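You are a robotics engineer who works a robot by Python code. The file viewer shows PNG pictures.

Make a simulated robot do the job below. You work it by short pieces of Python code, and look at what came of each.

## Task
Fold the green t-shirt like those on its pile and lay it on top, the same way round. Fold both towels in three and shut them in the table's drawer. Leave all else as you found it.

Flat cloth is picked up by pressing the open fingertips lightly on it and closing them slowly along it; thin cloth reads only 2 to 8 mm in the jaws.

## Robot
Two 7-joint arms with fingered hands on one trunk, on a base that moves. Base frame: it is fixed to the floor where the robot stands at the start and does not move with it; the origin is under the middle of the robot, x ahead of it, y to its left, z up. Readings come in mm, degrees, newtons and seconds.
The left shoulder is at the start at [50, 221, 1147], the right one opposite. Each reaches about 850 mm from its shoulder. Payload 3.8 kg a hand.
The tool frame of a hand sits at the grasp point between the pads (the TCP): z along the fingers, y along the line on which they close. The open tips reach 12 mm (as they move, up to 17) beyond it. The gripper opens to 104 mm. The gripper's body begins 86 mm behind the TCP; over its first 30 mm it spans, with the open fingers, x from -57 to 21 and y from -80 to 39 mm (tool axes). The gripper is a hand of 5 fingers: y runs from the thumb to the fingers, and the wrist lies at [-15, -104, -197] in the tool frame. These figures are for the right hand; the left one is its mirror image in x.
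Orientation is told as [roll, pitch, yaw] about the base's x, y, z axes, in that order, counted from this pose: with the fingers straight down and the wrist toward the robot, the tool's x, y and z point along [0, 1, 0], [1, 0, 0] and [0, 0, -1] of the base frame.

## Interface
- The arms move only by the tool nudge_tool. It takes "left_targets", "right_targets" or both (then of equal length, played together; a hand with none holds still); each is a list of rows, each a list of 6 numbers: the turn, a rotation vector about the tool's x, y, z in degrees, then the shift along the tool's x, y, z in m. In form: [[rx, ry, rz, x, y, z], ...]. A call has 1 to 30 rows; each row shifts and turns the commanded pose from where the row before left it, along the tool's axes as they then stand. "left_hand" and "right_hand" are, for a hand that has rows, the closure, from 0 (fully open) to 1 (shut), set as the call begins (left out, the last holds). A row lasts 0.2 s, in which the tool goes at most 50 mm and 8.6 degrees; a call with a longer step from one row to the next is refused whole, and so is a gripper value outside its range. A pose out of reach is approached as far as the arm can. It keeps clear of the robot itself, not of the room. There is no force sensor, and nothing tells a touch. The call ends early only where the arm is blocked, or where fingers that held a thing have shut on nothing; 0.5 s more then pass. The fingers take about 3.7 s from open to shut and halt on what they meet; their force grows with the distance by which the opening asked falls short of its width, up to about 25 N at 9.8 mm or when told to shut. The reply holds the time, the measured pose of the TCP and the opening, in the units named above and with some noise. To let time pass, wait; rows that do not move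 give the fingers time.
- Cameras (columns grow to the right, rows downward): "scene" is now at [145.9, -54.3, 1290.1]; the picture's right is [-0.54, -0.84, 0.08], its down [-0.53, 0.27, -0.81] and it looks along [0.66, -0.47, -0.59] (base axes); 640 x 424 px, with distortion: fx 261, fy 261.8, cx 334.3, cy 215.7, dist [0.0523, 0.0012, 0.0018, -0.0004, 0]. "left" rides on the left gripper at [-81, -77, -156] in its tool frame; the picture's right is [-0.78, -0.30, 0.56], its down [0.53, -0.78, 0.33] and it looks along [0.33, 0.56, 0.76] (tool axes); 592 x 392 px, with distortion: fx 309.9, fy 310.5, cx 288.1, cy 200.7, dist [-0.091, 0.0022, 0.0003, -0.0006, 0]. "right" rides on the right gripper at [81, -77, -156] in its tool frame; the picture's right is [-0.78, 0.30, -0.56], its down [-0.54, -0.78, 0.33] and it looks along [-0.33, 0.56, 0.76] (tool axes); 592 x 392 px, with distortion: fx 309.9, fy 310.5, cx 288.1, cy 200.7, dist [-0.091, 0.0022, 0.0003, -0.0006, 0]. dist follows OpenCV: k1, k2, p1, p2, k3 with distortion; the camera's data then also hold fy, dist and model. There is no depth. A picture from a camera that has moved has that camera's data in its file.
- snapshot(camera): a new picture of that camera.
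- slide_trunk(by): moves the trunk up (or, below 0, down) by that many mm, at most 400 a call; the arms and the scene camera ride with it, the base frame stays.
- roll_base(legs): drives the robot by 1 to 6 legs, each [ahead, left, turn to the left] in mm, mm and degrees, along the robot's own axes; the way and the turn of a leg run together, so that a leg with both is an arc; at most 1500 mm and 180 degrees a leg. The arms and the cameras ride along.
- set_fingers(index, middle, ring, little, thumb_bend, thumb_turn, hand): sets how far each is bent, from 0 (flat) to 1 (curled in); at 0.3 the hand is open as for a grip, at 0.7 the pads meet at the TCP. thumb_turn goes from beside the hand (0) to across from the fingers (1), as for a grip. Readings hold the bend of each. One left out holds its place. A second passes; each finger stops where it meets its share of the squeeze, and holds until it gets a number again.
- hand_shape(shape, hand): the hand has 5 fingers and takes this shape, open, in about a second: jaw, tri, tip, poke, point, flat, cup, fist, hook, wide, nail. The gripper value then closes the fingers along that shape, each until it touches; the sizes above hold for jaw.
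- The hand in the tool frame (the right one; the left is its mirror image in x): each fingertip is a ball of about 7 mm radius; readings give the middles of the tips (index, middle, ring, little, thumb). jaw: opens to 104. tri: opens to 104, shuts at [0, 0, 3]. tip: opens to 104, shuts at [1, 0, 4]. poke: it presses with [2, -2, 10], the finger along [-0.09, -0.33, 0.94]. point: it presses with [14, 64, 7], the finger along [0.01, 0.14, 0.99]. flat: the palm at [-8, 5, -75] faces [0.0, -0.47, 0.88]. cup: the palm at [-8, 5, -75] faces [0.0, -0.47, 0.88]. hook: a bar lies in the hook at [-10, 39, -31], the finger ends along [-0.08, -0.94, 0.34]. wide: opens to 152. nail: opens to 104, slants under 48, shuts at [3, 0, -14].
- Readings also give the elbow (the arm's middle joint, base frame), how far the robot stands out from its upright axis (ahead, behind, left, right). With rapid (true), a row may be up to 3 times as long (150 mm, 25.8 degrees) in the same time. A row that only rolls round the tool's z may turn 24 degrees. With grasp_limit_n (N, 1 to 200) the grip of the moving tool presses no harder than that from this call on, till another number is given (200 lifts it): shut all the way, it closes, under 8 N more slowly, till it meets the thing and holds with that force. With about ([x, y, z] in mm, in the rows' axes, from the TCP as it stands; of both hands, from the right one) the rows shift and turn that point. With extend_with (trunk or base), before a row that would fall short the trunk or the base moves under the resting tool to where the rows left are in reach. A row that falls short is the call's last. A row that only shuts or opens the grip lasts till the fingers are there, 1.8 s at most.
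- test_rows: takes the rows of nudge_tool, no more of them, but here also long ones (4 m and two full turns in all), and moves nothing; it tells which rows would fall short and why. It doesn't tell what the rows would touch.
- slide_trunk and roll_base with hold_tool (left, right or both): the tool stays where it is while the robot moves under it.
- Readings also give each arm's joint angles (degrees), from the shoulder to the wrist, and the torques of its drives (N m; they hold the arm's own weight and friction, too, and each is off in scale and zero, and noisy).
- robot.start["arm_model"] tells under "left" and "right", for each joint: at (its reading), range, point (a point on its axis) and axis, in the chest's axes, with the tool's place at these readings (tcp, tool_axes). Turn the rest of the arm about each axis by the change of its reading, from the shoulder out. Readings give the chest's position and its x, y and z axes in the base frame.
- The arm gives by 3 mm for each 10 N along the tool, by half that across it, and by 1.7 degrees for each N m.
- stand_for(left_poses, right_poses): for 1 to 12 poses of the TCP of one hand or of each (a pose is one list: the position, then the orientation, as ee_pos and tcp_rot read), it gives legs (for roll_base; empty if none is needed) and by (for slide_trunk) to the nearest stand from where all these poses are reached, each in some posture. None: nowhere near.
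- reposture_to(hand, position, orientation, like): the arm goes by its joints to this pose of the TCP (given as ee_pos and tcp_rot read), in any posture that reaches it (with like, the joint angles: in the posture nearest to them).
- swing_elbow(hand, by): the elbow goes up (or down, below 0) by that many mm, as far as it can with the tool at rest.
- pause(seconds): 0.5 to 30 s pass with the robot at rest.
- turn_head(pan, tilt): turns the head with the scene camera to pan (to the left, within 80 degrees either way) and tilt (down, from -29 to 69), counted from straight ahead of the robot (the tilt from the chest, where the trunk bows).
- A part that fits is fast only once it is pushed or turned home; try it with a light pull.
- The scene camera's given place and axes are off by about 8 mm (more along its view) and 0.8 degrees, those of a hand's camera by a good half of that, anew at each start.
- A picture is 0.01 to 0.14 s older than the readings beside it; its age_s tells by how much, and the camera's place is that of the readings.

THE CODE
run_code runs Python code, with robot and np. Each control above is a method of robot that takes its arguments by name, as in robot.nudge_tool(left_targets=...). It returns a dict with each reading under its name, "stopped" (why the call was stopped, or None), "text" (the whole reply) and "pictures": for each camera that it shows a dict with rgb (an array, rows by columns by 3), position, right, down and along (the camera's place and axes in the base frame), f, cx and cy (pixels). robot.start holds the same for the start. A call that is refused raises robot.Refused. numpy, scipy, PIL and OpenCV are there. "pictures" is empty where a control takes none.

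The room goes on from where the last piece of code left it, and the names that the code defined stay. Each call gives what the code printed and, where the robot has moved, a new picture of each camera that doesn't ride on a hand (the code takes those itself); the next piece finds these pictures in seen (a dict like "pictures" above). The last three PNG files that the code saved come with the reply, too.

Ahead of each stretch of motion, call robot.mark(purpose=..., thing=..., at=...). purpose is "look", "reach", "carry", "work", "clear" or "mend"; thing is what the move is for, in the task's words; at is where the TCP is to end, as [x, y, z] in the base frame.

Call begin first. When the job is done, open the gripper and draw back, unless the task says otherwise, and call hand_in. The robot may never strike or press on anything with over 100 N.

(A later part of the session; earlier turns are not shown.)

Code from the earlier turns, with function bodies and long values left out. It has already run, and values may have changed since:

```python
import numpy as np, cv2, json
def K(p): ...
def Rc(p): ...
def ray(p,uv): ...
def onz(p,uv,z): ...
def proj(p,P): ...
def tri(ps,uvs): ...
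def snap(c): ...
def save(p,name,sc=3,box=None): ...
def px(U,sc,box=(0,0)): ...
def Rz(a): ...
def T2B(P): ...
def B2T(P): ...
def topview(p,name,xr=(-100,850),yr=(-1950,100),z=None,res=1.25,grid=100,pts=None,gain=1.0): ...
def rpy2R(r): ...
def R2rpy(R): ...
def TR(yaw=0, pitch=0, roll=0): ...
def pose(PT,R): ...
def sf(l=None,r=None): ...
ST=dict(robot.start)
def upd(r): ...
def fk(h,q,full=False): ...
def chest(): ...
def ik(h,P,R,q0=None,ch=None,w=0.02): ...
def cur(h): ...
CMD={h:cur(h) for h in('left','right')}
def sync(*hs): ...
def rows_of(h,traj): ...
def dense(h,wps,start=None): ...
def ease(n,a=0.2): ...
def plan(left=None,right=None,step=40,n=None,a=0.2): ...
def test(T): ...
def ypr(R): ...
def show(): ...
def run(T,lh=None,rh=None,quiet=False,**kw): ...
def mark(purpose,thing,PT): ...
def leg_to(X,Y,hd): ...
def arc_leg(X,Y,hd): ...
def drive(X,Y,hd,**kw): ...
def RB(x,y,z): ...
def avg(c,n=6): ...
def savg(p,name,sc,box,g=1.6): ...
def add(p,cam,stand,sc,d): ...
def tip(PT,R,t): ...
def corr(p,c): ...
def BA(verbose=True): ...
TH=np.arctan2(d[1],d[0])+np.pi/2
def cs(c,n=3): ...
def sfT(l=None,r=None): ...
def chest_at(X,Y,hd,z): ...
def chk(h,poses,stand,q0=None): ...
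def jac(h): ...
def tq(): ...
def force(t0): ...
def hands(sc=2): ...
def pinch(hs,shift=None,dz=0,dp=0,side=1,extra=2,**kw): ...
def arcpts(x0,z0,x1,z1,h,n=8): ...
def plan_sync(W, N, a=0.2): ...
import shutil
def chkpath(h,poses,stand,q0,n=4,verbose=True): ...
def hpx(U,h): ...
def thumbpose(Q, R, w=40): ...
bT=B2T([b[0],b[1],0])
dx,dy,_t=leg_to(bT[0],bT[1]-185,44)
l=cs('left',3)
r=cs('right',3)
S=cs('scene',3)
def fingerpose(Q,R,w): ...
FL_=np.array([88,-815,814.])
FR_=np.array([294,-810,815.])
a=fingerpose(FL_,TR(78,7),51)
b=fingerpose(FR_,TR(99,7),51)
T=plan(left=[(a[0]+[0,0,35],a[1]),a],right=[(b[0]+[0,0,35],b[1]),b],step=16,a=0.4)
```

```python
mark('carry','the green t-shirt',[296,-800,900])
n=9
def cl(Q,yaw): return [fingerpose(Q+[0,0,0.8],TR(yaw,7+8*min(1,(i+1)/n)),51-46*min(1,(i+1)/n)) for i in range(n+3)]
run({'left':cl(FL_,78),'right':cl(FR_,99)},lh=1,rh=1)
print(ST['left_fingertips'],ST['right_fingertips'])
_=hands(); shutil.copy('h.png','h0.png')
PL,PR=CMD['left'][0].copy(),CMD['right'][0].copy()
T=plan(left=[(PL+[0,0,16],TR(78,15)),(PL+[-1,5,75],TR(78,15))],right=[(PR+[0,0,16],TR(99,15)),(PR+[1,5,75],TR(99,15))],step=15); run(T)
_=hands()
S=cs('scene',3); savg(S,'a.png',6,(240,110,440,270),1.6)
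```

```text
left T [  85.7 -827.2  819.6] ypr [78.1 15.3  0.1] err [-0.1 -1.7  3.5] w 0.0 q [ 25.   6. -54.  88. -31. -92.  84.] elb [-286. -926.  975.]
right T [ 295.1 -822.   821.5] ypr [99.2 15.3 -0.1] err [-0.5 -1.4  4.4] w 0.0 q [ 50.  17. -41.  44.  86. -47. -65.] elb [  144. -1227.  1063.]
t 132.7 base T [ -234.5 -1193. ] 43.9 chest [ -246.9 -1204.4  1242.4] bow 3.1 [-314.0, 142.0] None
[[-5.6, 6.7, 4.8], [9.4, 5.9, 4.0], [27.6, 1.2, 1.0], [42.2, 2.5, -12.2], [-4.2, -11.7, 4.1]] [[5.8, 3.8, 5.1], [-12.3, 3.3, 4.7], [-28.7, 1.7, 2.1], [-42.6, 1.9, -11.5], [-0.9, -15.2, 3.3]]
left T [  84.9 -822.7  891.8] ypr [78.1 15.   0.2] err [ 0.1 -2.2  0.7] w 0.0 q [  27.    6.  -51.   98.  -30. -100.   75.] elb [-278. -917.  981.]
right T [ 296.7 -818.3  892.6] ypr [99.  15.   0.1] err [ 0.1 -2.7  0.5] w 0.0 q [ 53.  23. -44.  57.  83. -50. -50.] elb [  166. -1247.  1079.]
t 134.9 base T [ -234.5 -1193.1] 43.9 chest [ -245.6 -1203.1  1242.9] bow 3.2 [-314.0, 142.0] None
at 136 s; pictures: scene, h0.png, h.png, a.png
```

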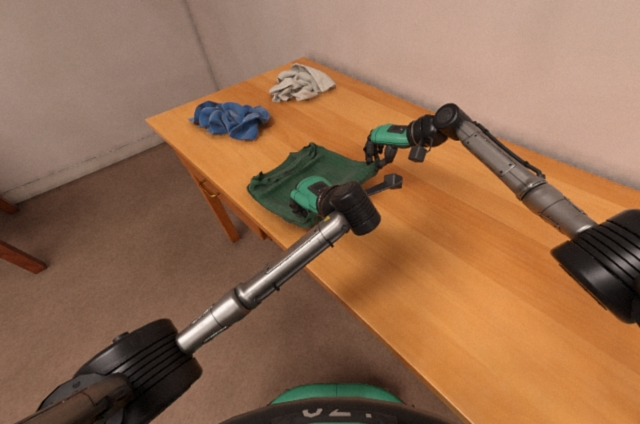

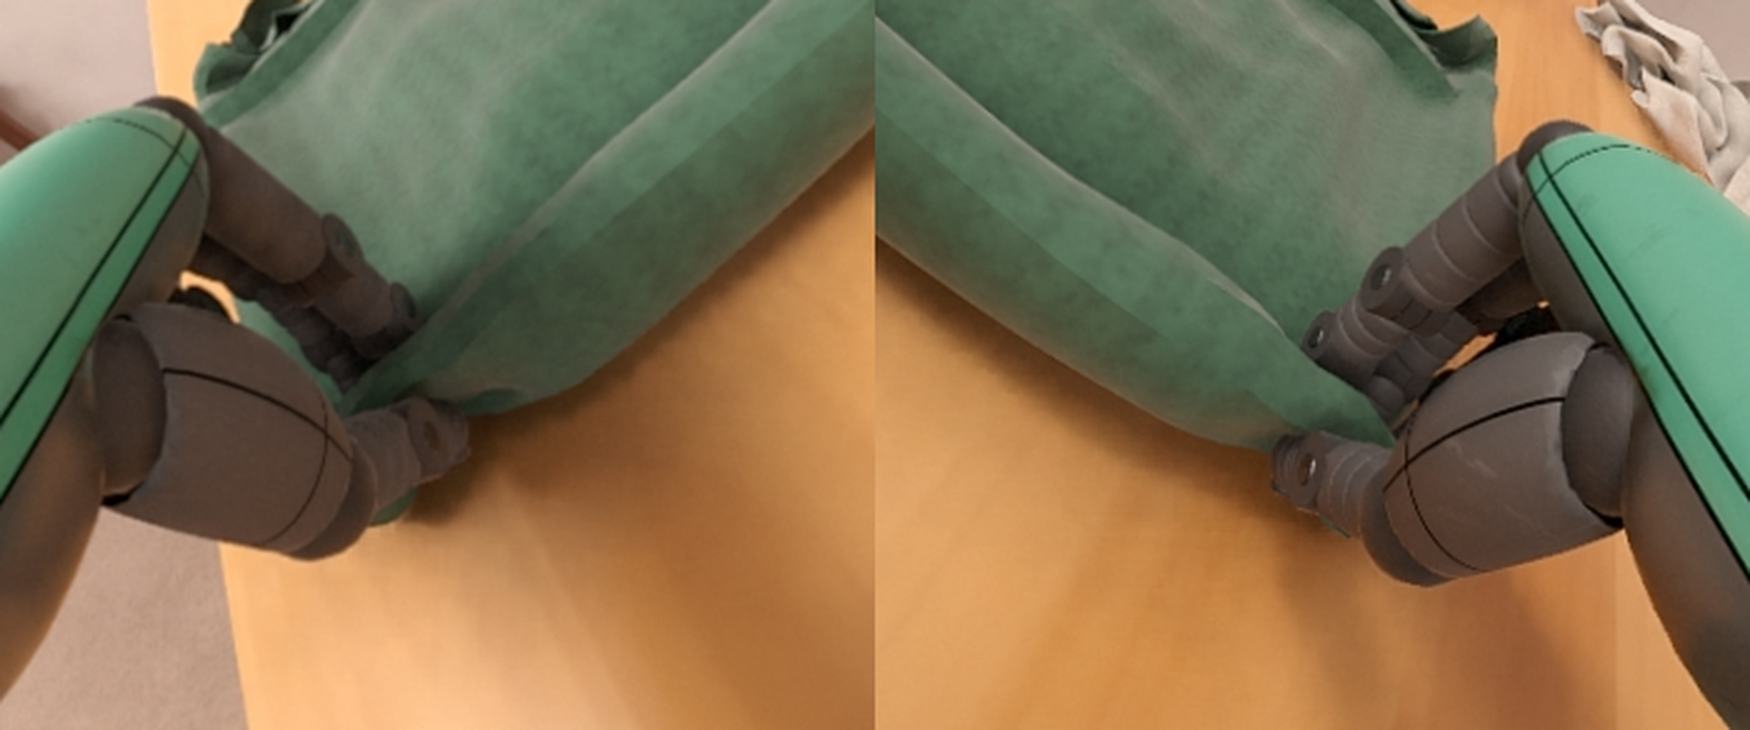

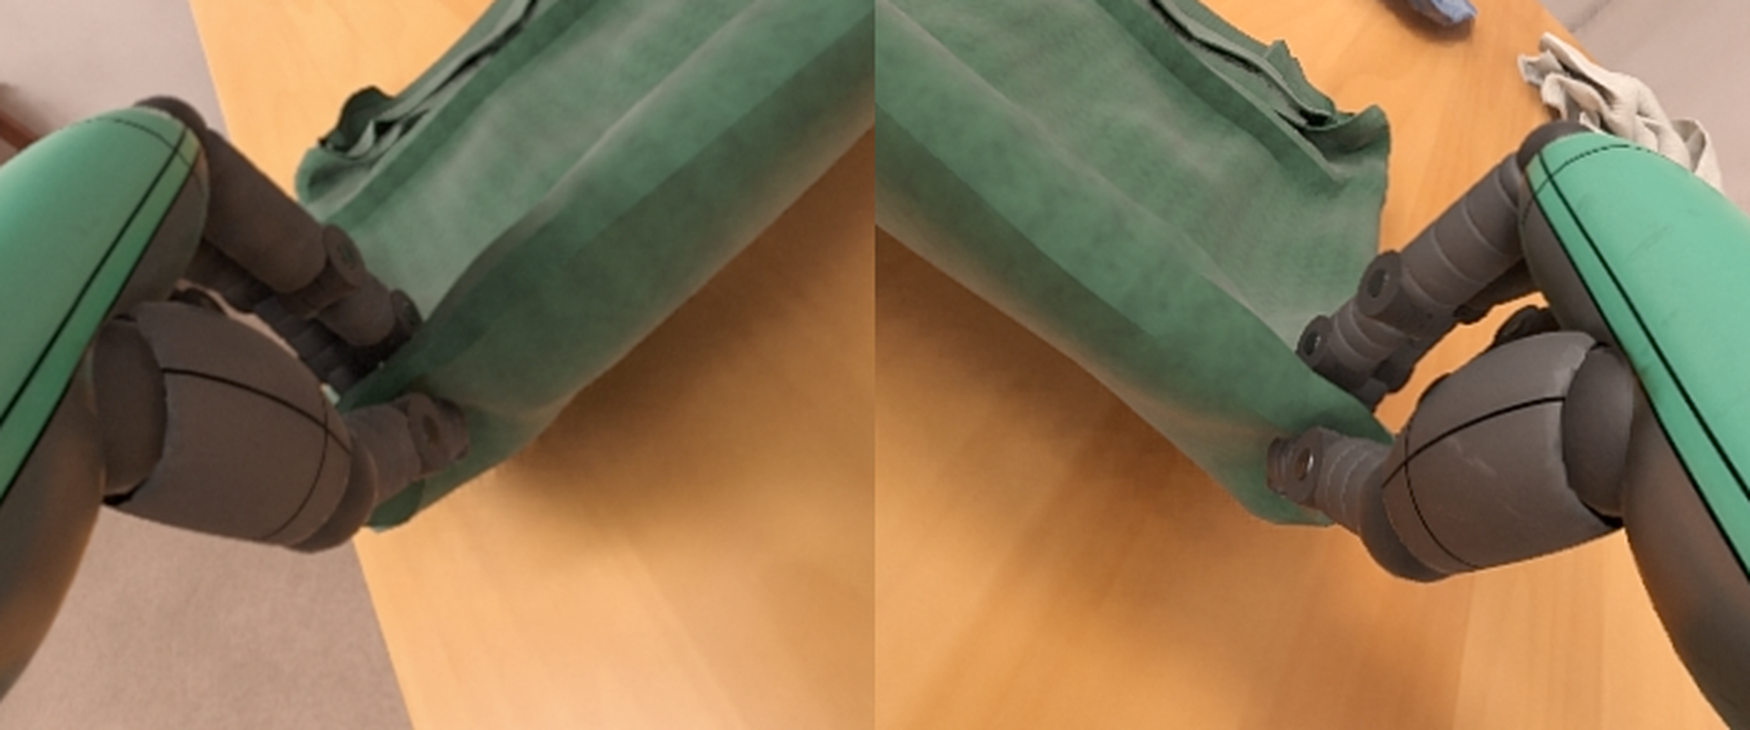

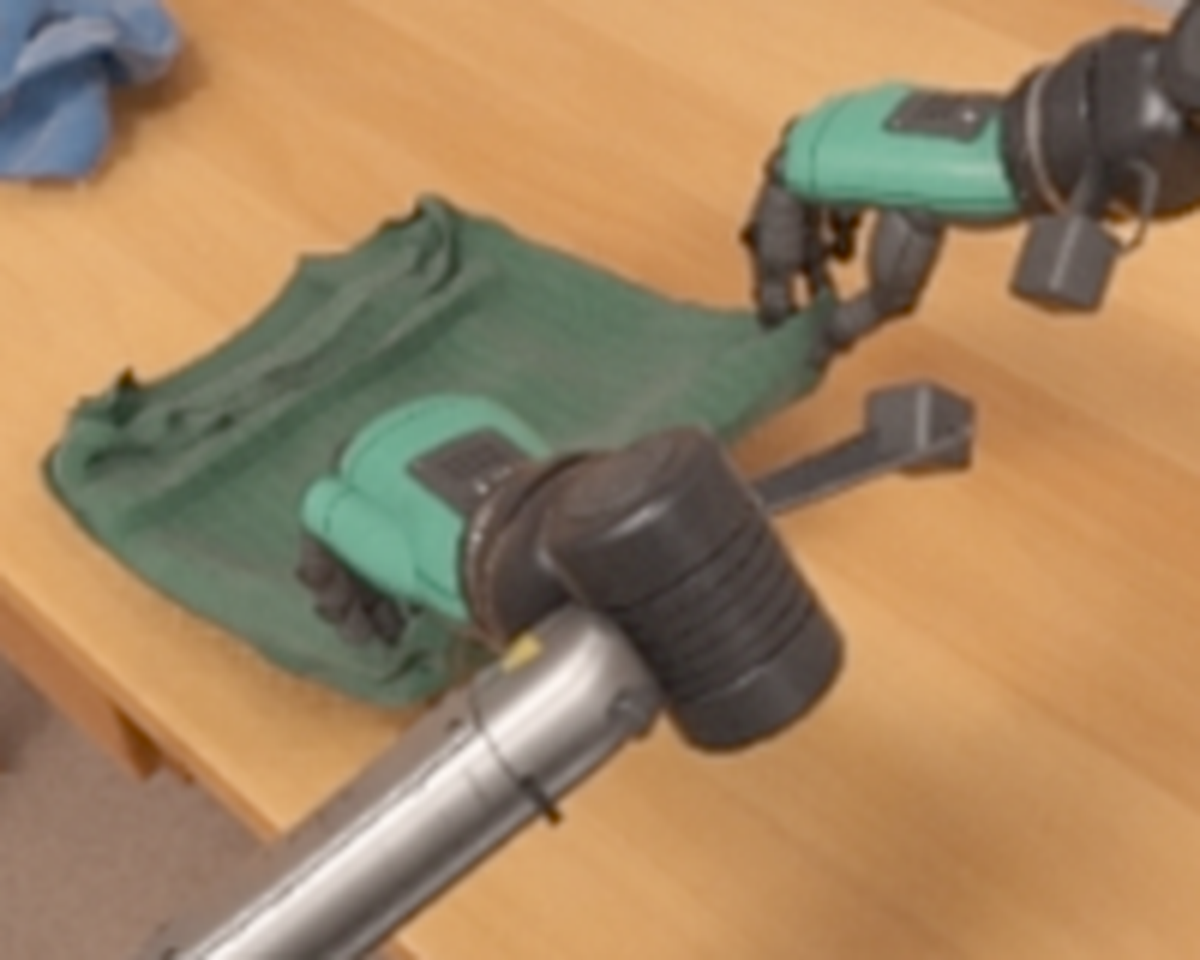

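```python
sync()
mark('carry','the green t-shirt',[45,-1722,1190])
upd(robot.slide_trunk(by=70)); sync()
def pair(mid,yaw,pitch,half=106,toe=(-12,9)):
    a=np.radians(yaw); v=np.array([-np.sin(a),np.cos(a),0])*half; mid=np.array(mid,float)
    return (mid+v,TR(yaw+toe[0],pitch)),(mid-v,TR(yaw+toe[1],pitch))
def pairs(L,**k):
    p=[pair(*x,**k) for x in L]; return {'left':[a for a,b in p],'right':[b for a,b in p]}
endm=RB(455,0,1195); print(endm)
W=pairs([([188,-812,1050],90,20),([176,-815,1135],86,26),([140,-845,1180],68,30),(endm,44,30)])
T=plan_sync(W,20); r=test(T)
if 'every row' in r['text']:
    run(T)
    _=hands()
```

```text
[  93.5 -877.8 1195. ]
every row is in reach
left fingertips at the last pose, as now bent (base frame): [[531.0, -757.0, 1195.0], [525.0, -742.0, 1194.0], [516.0, -726.0, 1197.0], [507.0, -713.0, 1208.0], [514.0, -759.0, 1188.0]]
right fingertips at the last pose, as now bent (base frame): [[612.0, -937.0, 1195.0], [621.0, -949.0, 1195.0], [627.0, -969.0, 1197.0], [633.0, -983.0, 1209.0], [602.0, -951.0, 1187.0]]
left T [  20.2 -801.  1196.2] ypr [32.2 30.  -0.1] err [0.3 0.5 1.2] w 0.0 q [ 21.  22. -20. 140.   9. -85.  25.] elb [-363. -869. 1065.]
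right T [ 168.  -951.9 1197.7] ypr [53.2 29.7  0.1] err [0.8 2.2 2.7] w 0.0 q [ 23.  24. -23. 140.   7. -87.  28.] elb [   94. -1330.  1072.]
t 142.1 base T [ -234.5 -1193.1] 43.9 chest [ -254.  -1211.3  1314.2] bow 0.9 [-384.0, 72.0] None
at 142 s; pictures: scene, h.png
```

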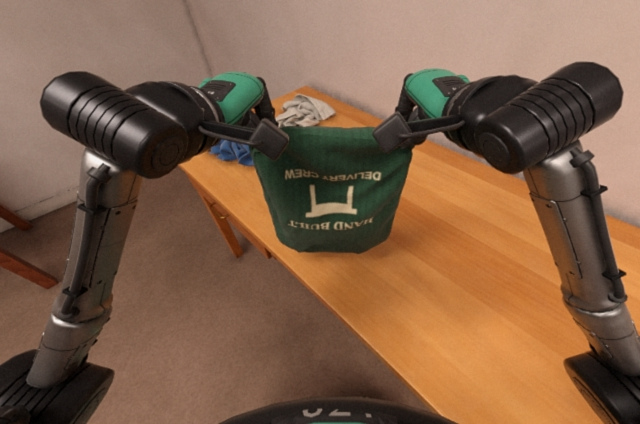

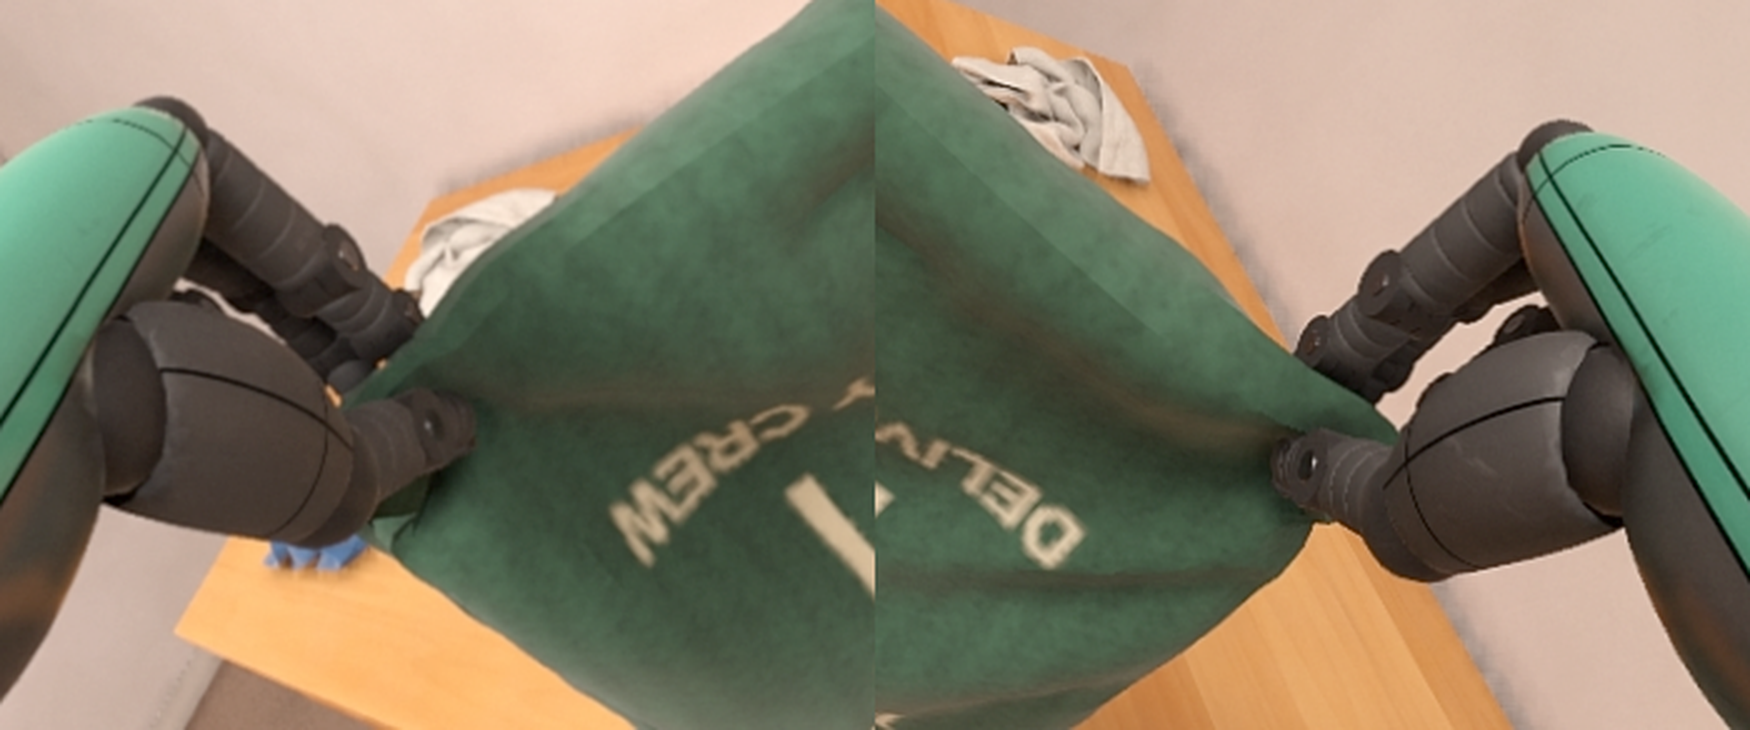

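```python
S=cs('scene',6); savg(S,'a.png',7,(235,110,435,275),1.6)
l=cs('left',3); savg(l,'l.png',2,None,1.3); r=cs('right',3); savg(r,'r.png',2,None,1.3)
b=ST['robot x, y, heading']
def B2R(P): return (np.array(P)-[b[0],b[1],0])@Rz(np.radians(b[2]))
for dx in (430,455,480):
    pts=np.array([RB(dx,0,z) for z in (1180,1100,1000,950,900,860)]); print(dx,proj(S,T2B(pts))[:,1])
```

```text
430 [152.8 190.1 225.  239.1 251.4 260.3]
455 [143.4 180.7 215.9 230.1 242.7 251.7]
480 [134.7 172.  207.3 221.7 234.4 243.6]
at 142 s; pictures: a.png, l.png, r.png
```

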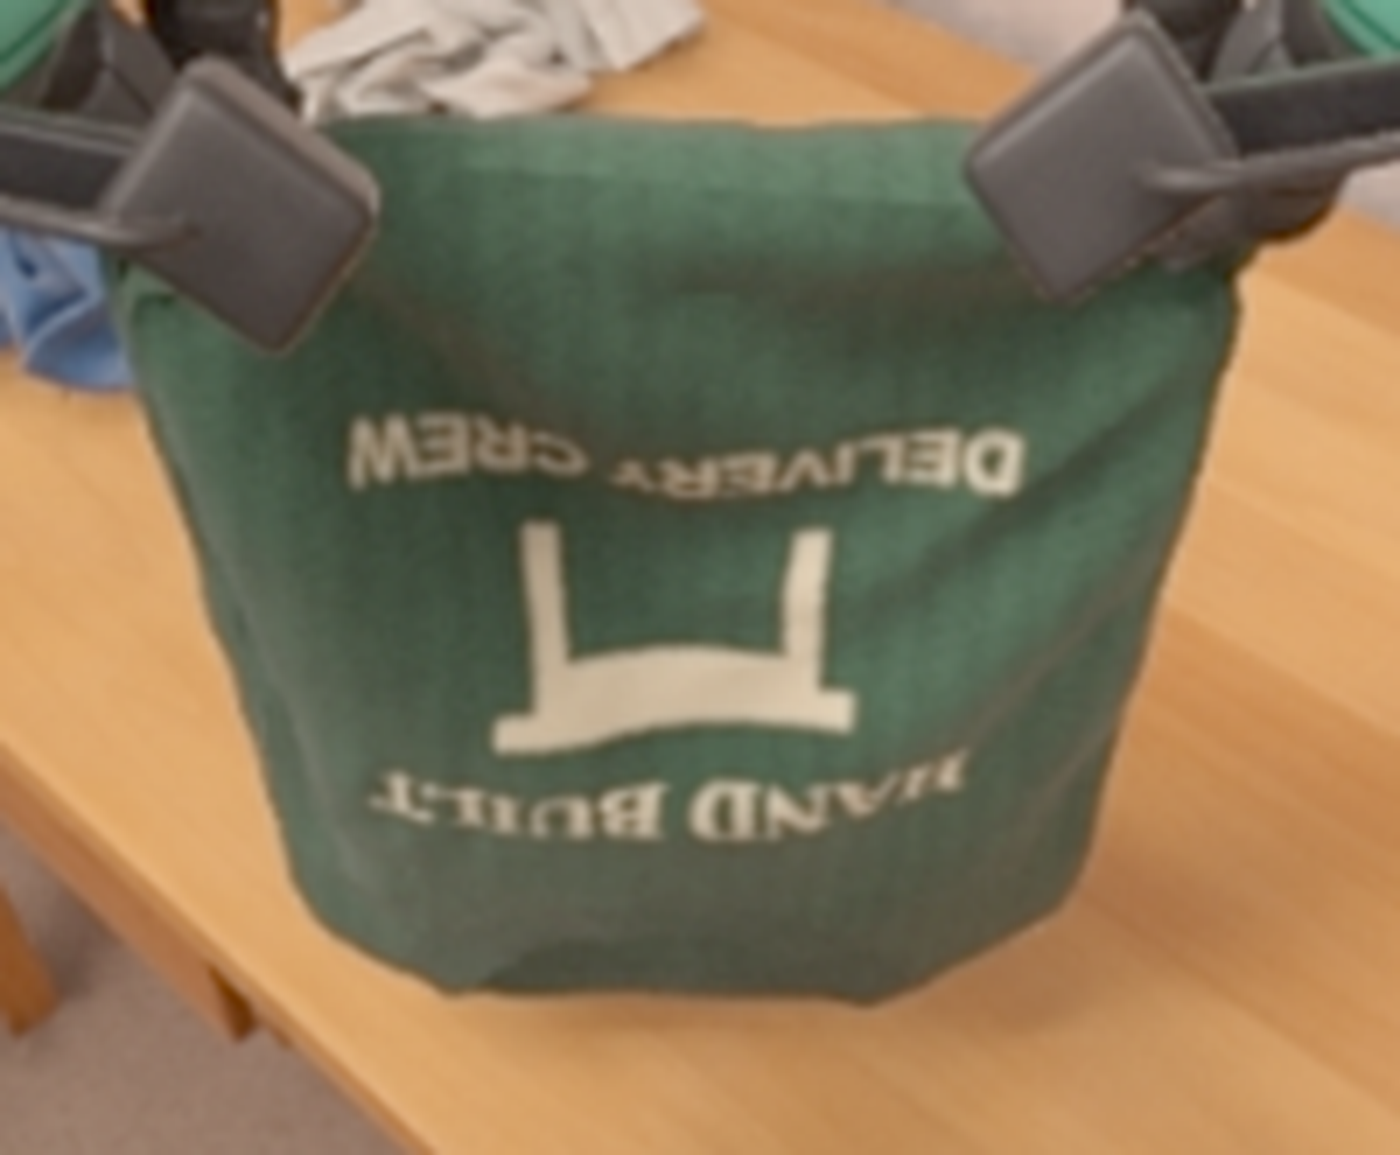

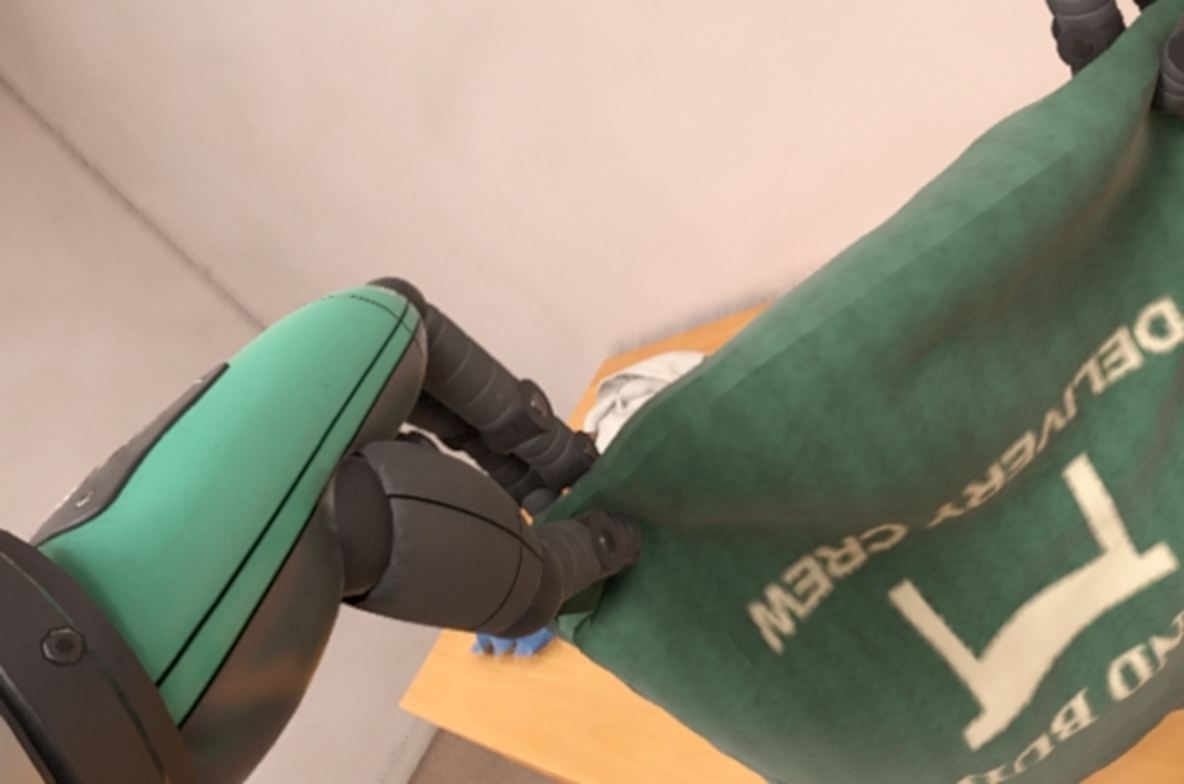

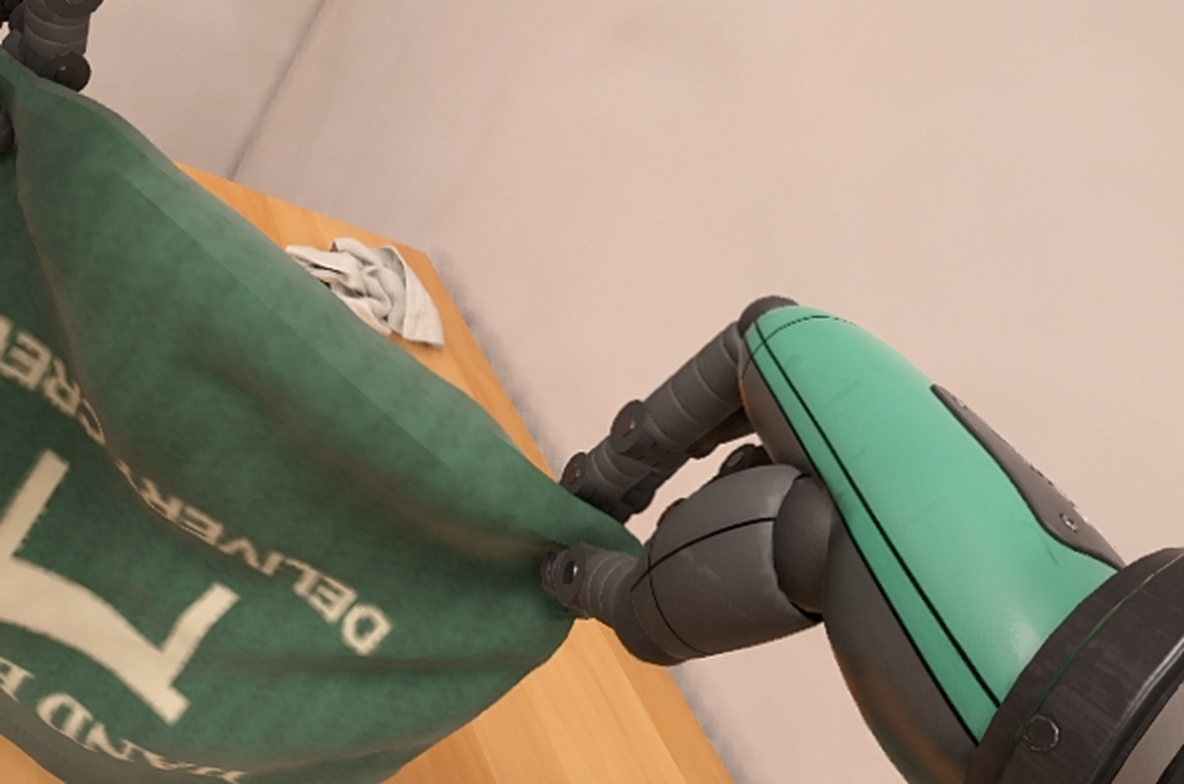

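```python
drive(-400,-1615,0.5)
upd(robot.pause(seconds=1))
S=cs('scene',4); savg(S,'a.png',5,(200,90,470,310),1.5)
_=topview(S,'t.png',z=822,xr=(-100,500),yr=(-1900,-1350),res=0.6,grid=50,gain=1.5)
```

```text
left T [   49.6 -1508.8  1197. ] ypr [-11.7  30.1   0.1] err [0. 0. 0.] w 0.0 q [ 21.  22. -20. 140.   9. -85.  25.] elb [ -273. -1292.  1065.]
right T [   51.2 -1720.7  1197.9] ypr [ 9.  29.8 -0.1] err [0. 0. 0.] w 0.0 q [ 23.  24. -23. 140.   6. -87.  29.] elb [ -262. -1940.  1072.]
t 145.7 base T [ -403.1 -1613.1] 0.4 chest [ -432.7 -1615.1  1314.3] bow 0.8 [-384.0, 72.0] None
at 147 s; pictures: scene, a.png, t.png
```

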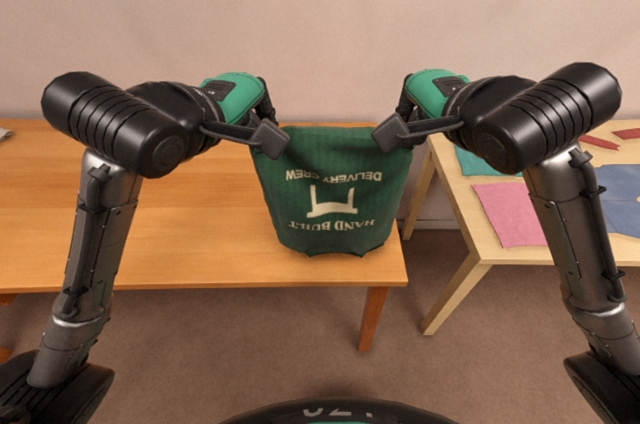

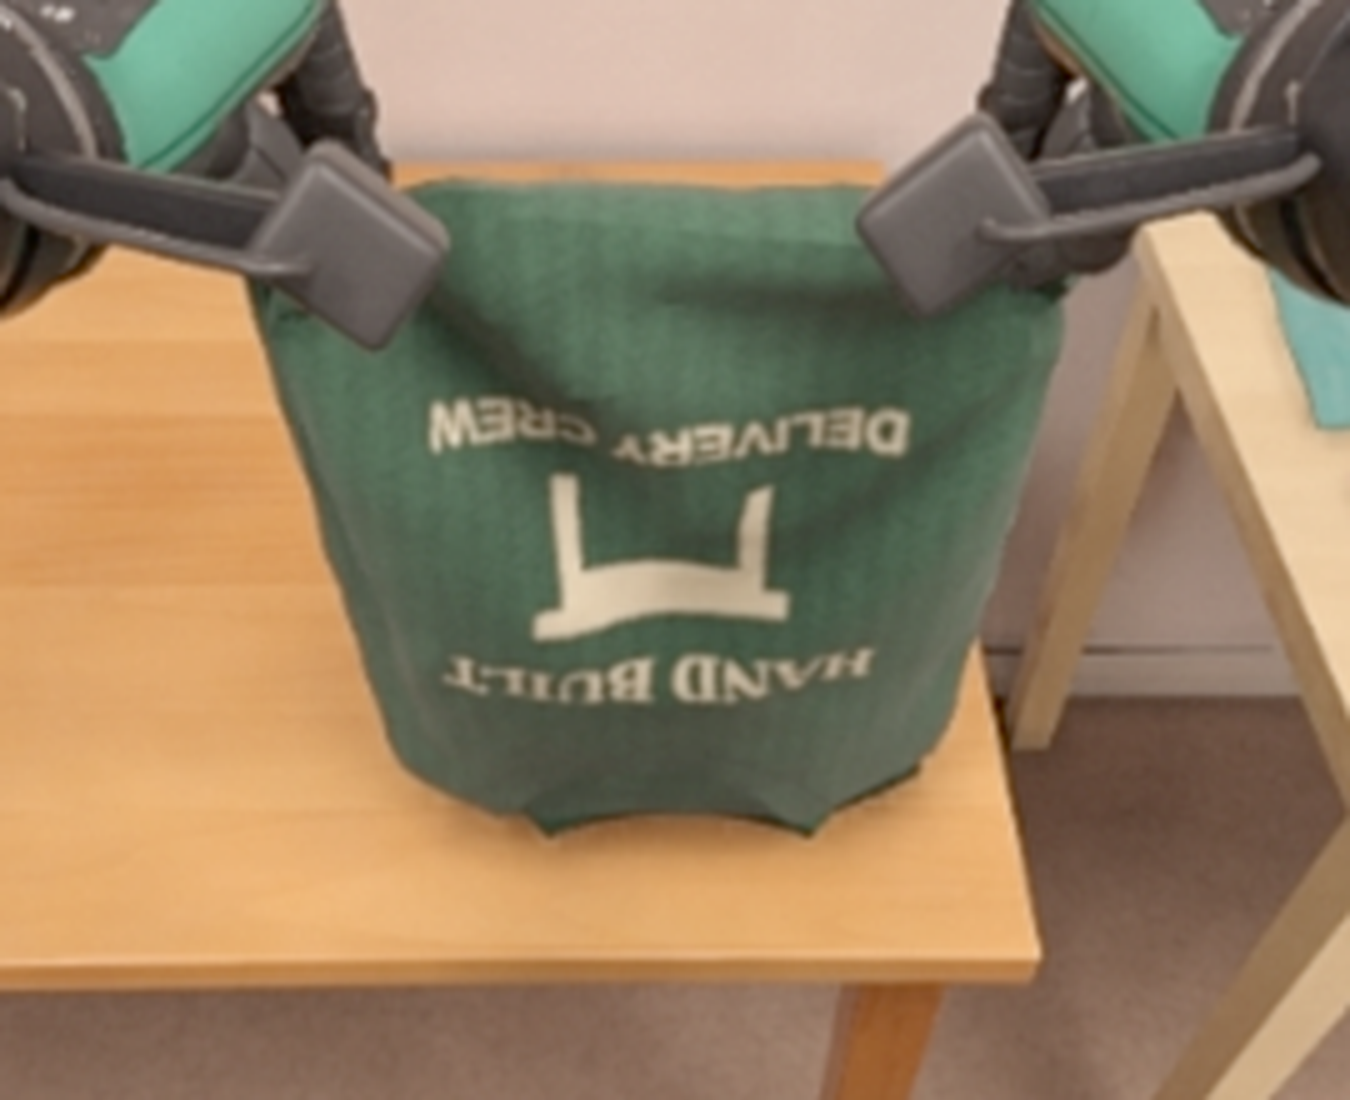

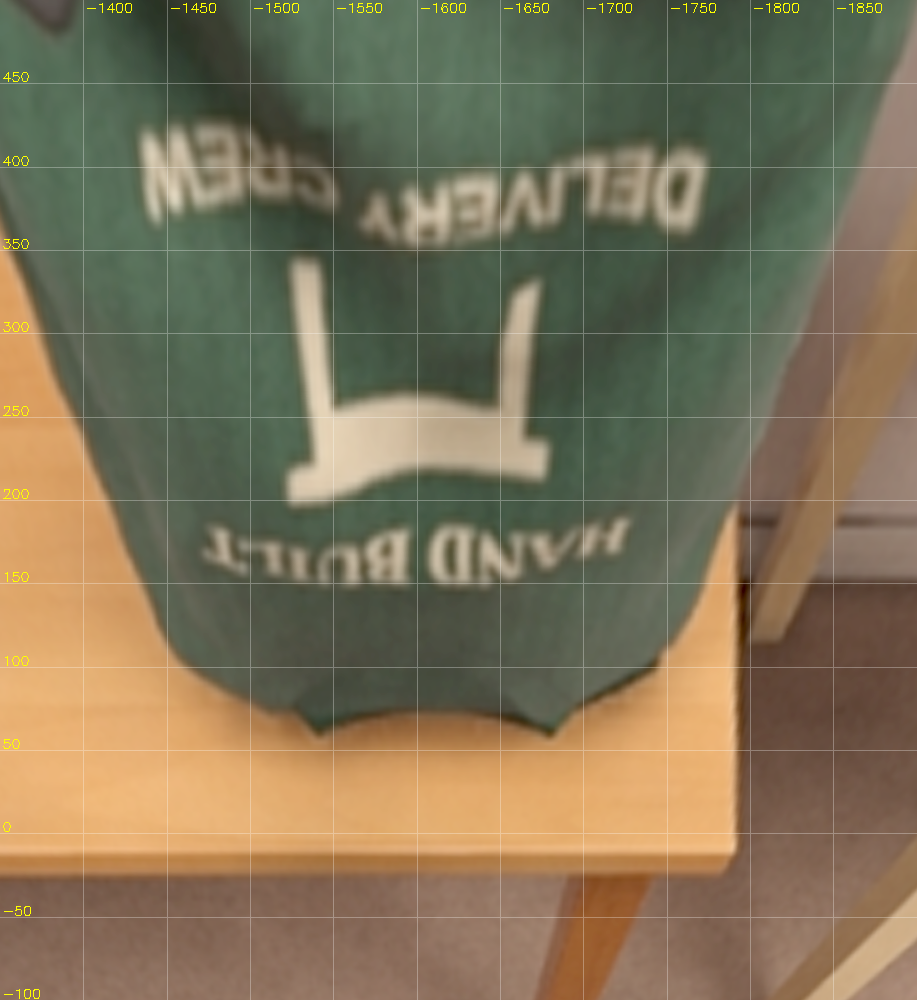

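```python
sync()
mark('carry','the green t-shirt',[396,-1725,846])
W=pairs([([54,-1617,1155],0.5,29),([80,-1619,1128],0.5,27),([140,-1619,1088],0.5,23),([225,-1619,1015],0.5,18)])
T=plan_sync(W,16); r=test(T)
if 'every row' in r['text']:
    run(T)
    S=cs('scene',4); savg(S,'a.png',5,(200,90,470,310),1.5)
    _=topview(S,'t.png',z=830,xr=(-100,500),yr=(-1900,-1350),res=0.6,grid=50,gain=1.5)
```

```text
every row is in reach
left fingertips at the last pose, as now bent (base frame): [[486.0, -1504.0, 1012.0], [491.0, -1487.0, 1012.0], [496.0, -1470.0, 1015.0], [502.0, -1456.0, 1027.0], [471.0, -1496.0, 1009.0]]
right fingertips at the last pose, as now bent (base frame): [[420.0, -1689.0, 1012.0], [418.0, -1704.0, 1010.0], [410.0, -1723.0, 1015.0], [406.0, -1738.0, 1027.0], [401.0, -1695.0, 1007.0]]
left T [  223.4 -1513.7  1014.4] ypr [-11.7  18.3   0.2] err [-0.6 -0.7 -0.6] w 0.0 q [ 32.  14. -27.  88.  11. -56.  17.] elb [ -221. -1334.  1083.]
right T [  226.2 -1724.4  1015. ] ypr [ 9.6 18.   0.3] err [ 0.3  0.6 -0. ] w 0.0 q [ 33.  16. -27.  88.  12. -57.  20.] elb [ -218. -1901.  1086.]
t 151.4 base T [ -402.8 -1612.9] 0.4 chest [ -431.2 -1612.6  1314.3] bow 0.9 [-384.0, 72.0] None
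at 152 s; pictures: scene, a.png, t.png
```

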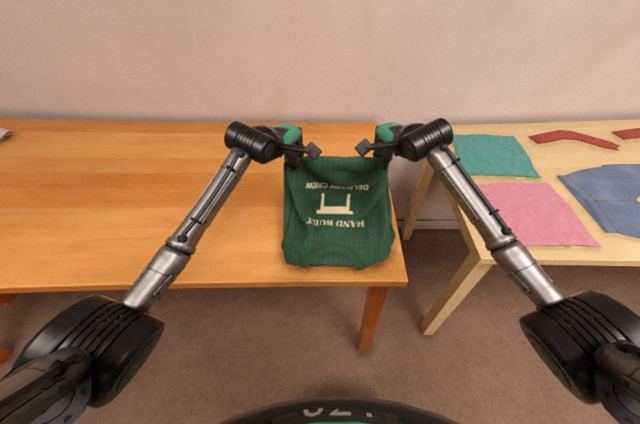

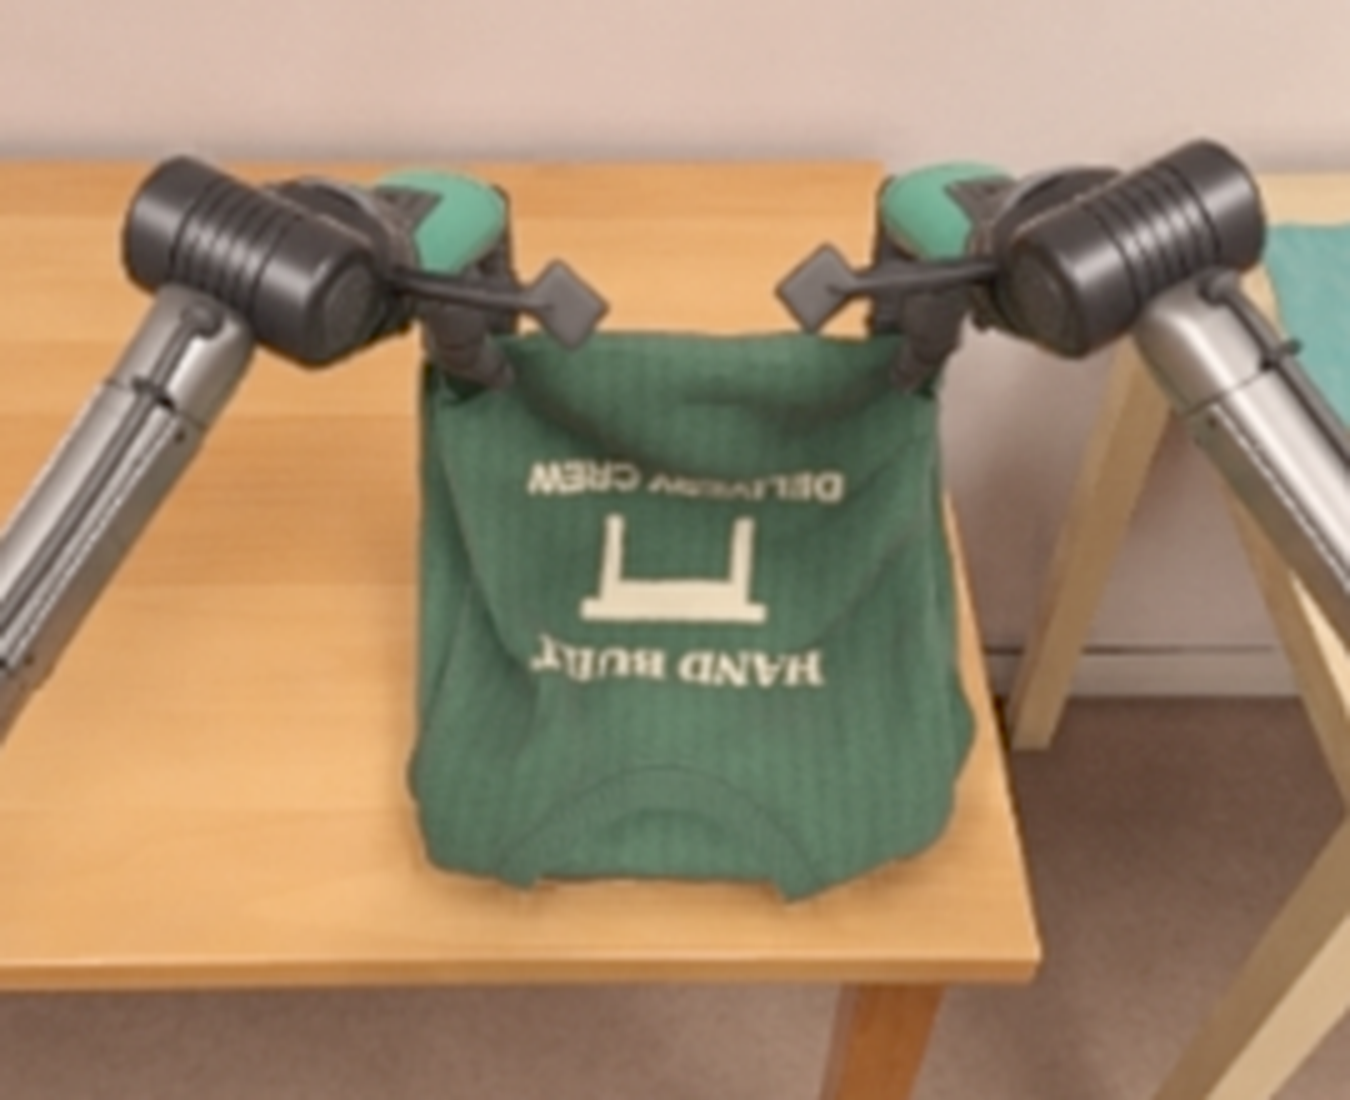

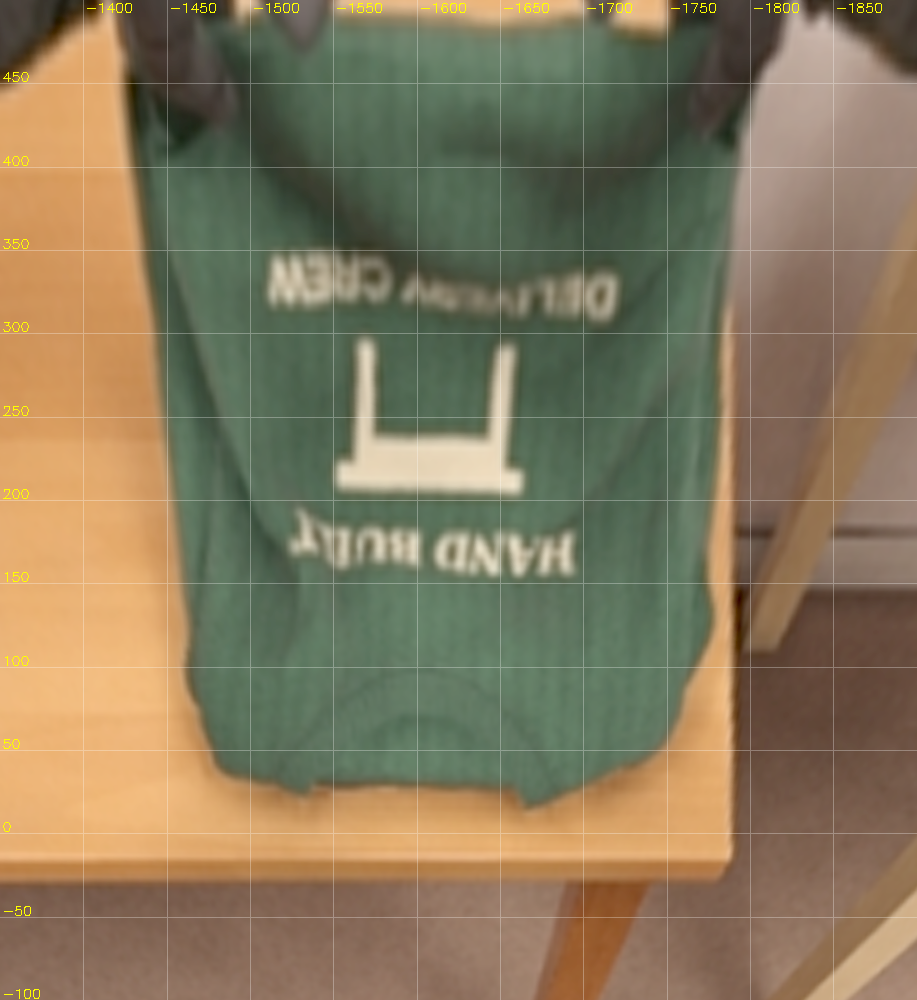

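```python
upd(robot.roll_base(legs=[[150.,10.,0.]],hold_tool='both')); show(); sync()
W=pairs([([268,-1618,1004],0.5,16),([326,-1617,945],0.5,13),([376,-1616,890],0.5,10),([392,-1616,866],0.5,9)])
T=plan_sync(W,13); r=test(T)
if 'every row' in r['text']:
    run(T)
    S=cs('scene',4); savg(S,'a.png',5,(200,120,470,340),1.5)
    _=topview(S,'t.png',z=835,xr=(-100,500),yr=(-1900,-1350),res=0.6,grid=50,gain=1.5)
    _=hands()
```

```text
left T [  222.4 -1514.7  1015.6] ypr [-11.7  17.9   0.2] err [-1.7 -1.7  0.6] w 0.0 q [ 10.  21. -28. 122.   2. -68.  26.] elb [ -176. -1287.  1044.]
right T [  224.7 -1726.   1015.5] ypr [ 9.7 18.   0.2] err [-1.2 -1.   0.5] w 0.0 q [  8.  28. -24. 124.   6. -66.  29.] elb [ -180. -1948.  1055.]
t 157.2 base T [ -256.9 -1604.5] 0.1 chest [ -282.9 -1603.3  1313.9] bow 0.8 [-384.0, 72.0] None
every row is in reach
left fingertips at the last pose, as now bent (base frame): [[646.0, -1554.0, 862.0], [651.0, -1537.0, 862.0], [657.0, -1521.0, 866.0], [665.0, -1508.0, 878.0], [631.0, -1546.0, 861.0]]
right fingertips at the last pose, as now bent (base frame): [[579.0, -1740.0, 862.0], [577.0, -1755.0, 860.0], [569.0, -1774.0, 865.0], [567.0, -1789.0, 878.0], [560.0, -1746.0, 860.0]]
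left T [  391.2 -1509.5   866.4] ypr [-11.7   9.2   0. ] err [0.1 0.5 0.4] w 0.0 q [ 39.   8. -35.  54.  15. -40.  16.] elb [  -43. -1358.  1101.]
right T [  392.9 -1721.4   866.4] ypr [9.5 9.4 0.2] err [-0.1  0.6  0.4] w 0.0 q [ 37.  10. -31.  56.  14. -40.  16.] elb [  -48. -1856.  1095.]
t 160.6 base T [ -256.9 -1604.5] 0.1 chest [ -282.5 -1602.9  1314.1] bow 0.9 [-384.0, 72.0] None
at 162 s; pictures: scene, a.png, t.png, h.png
```

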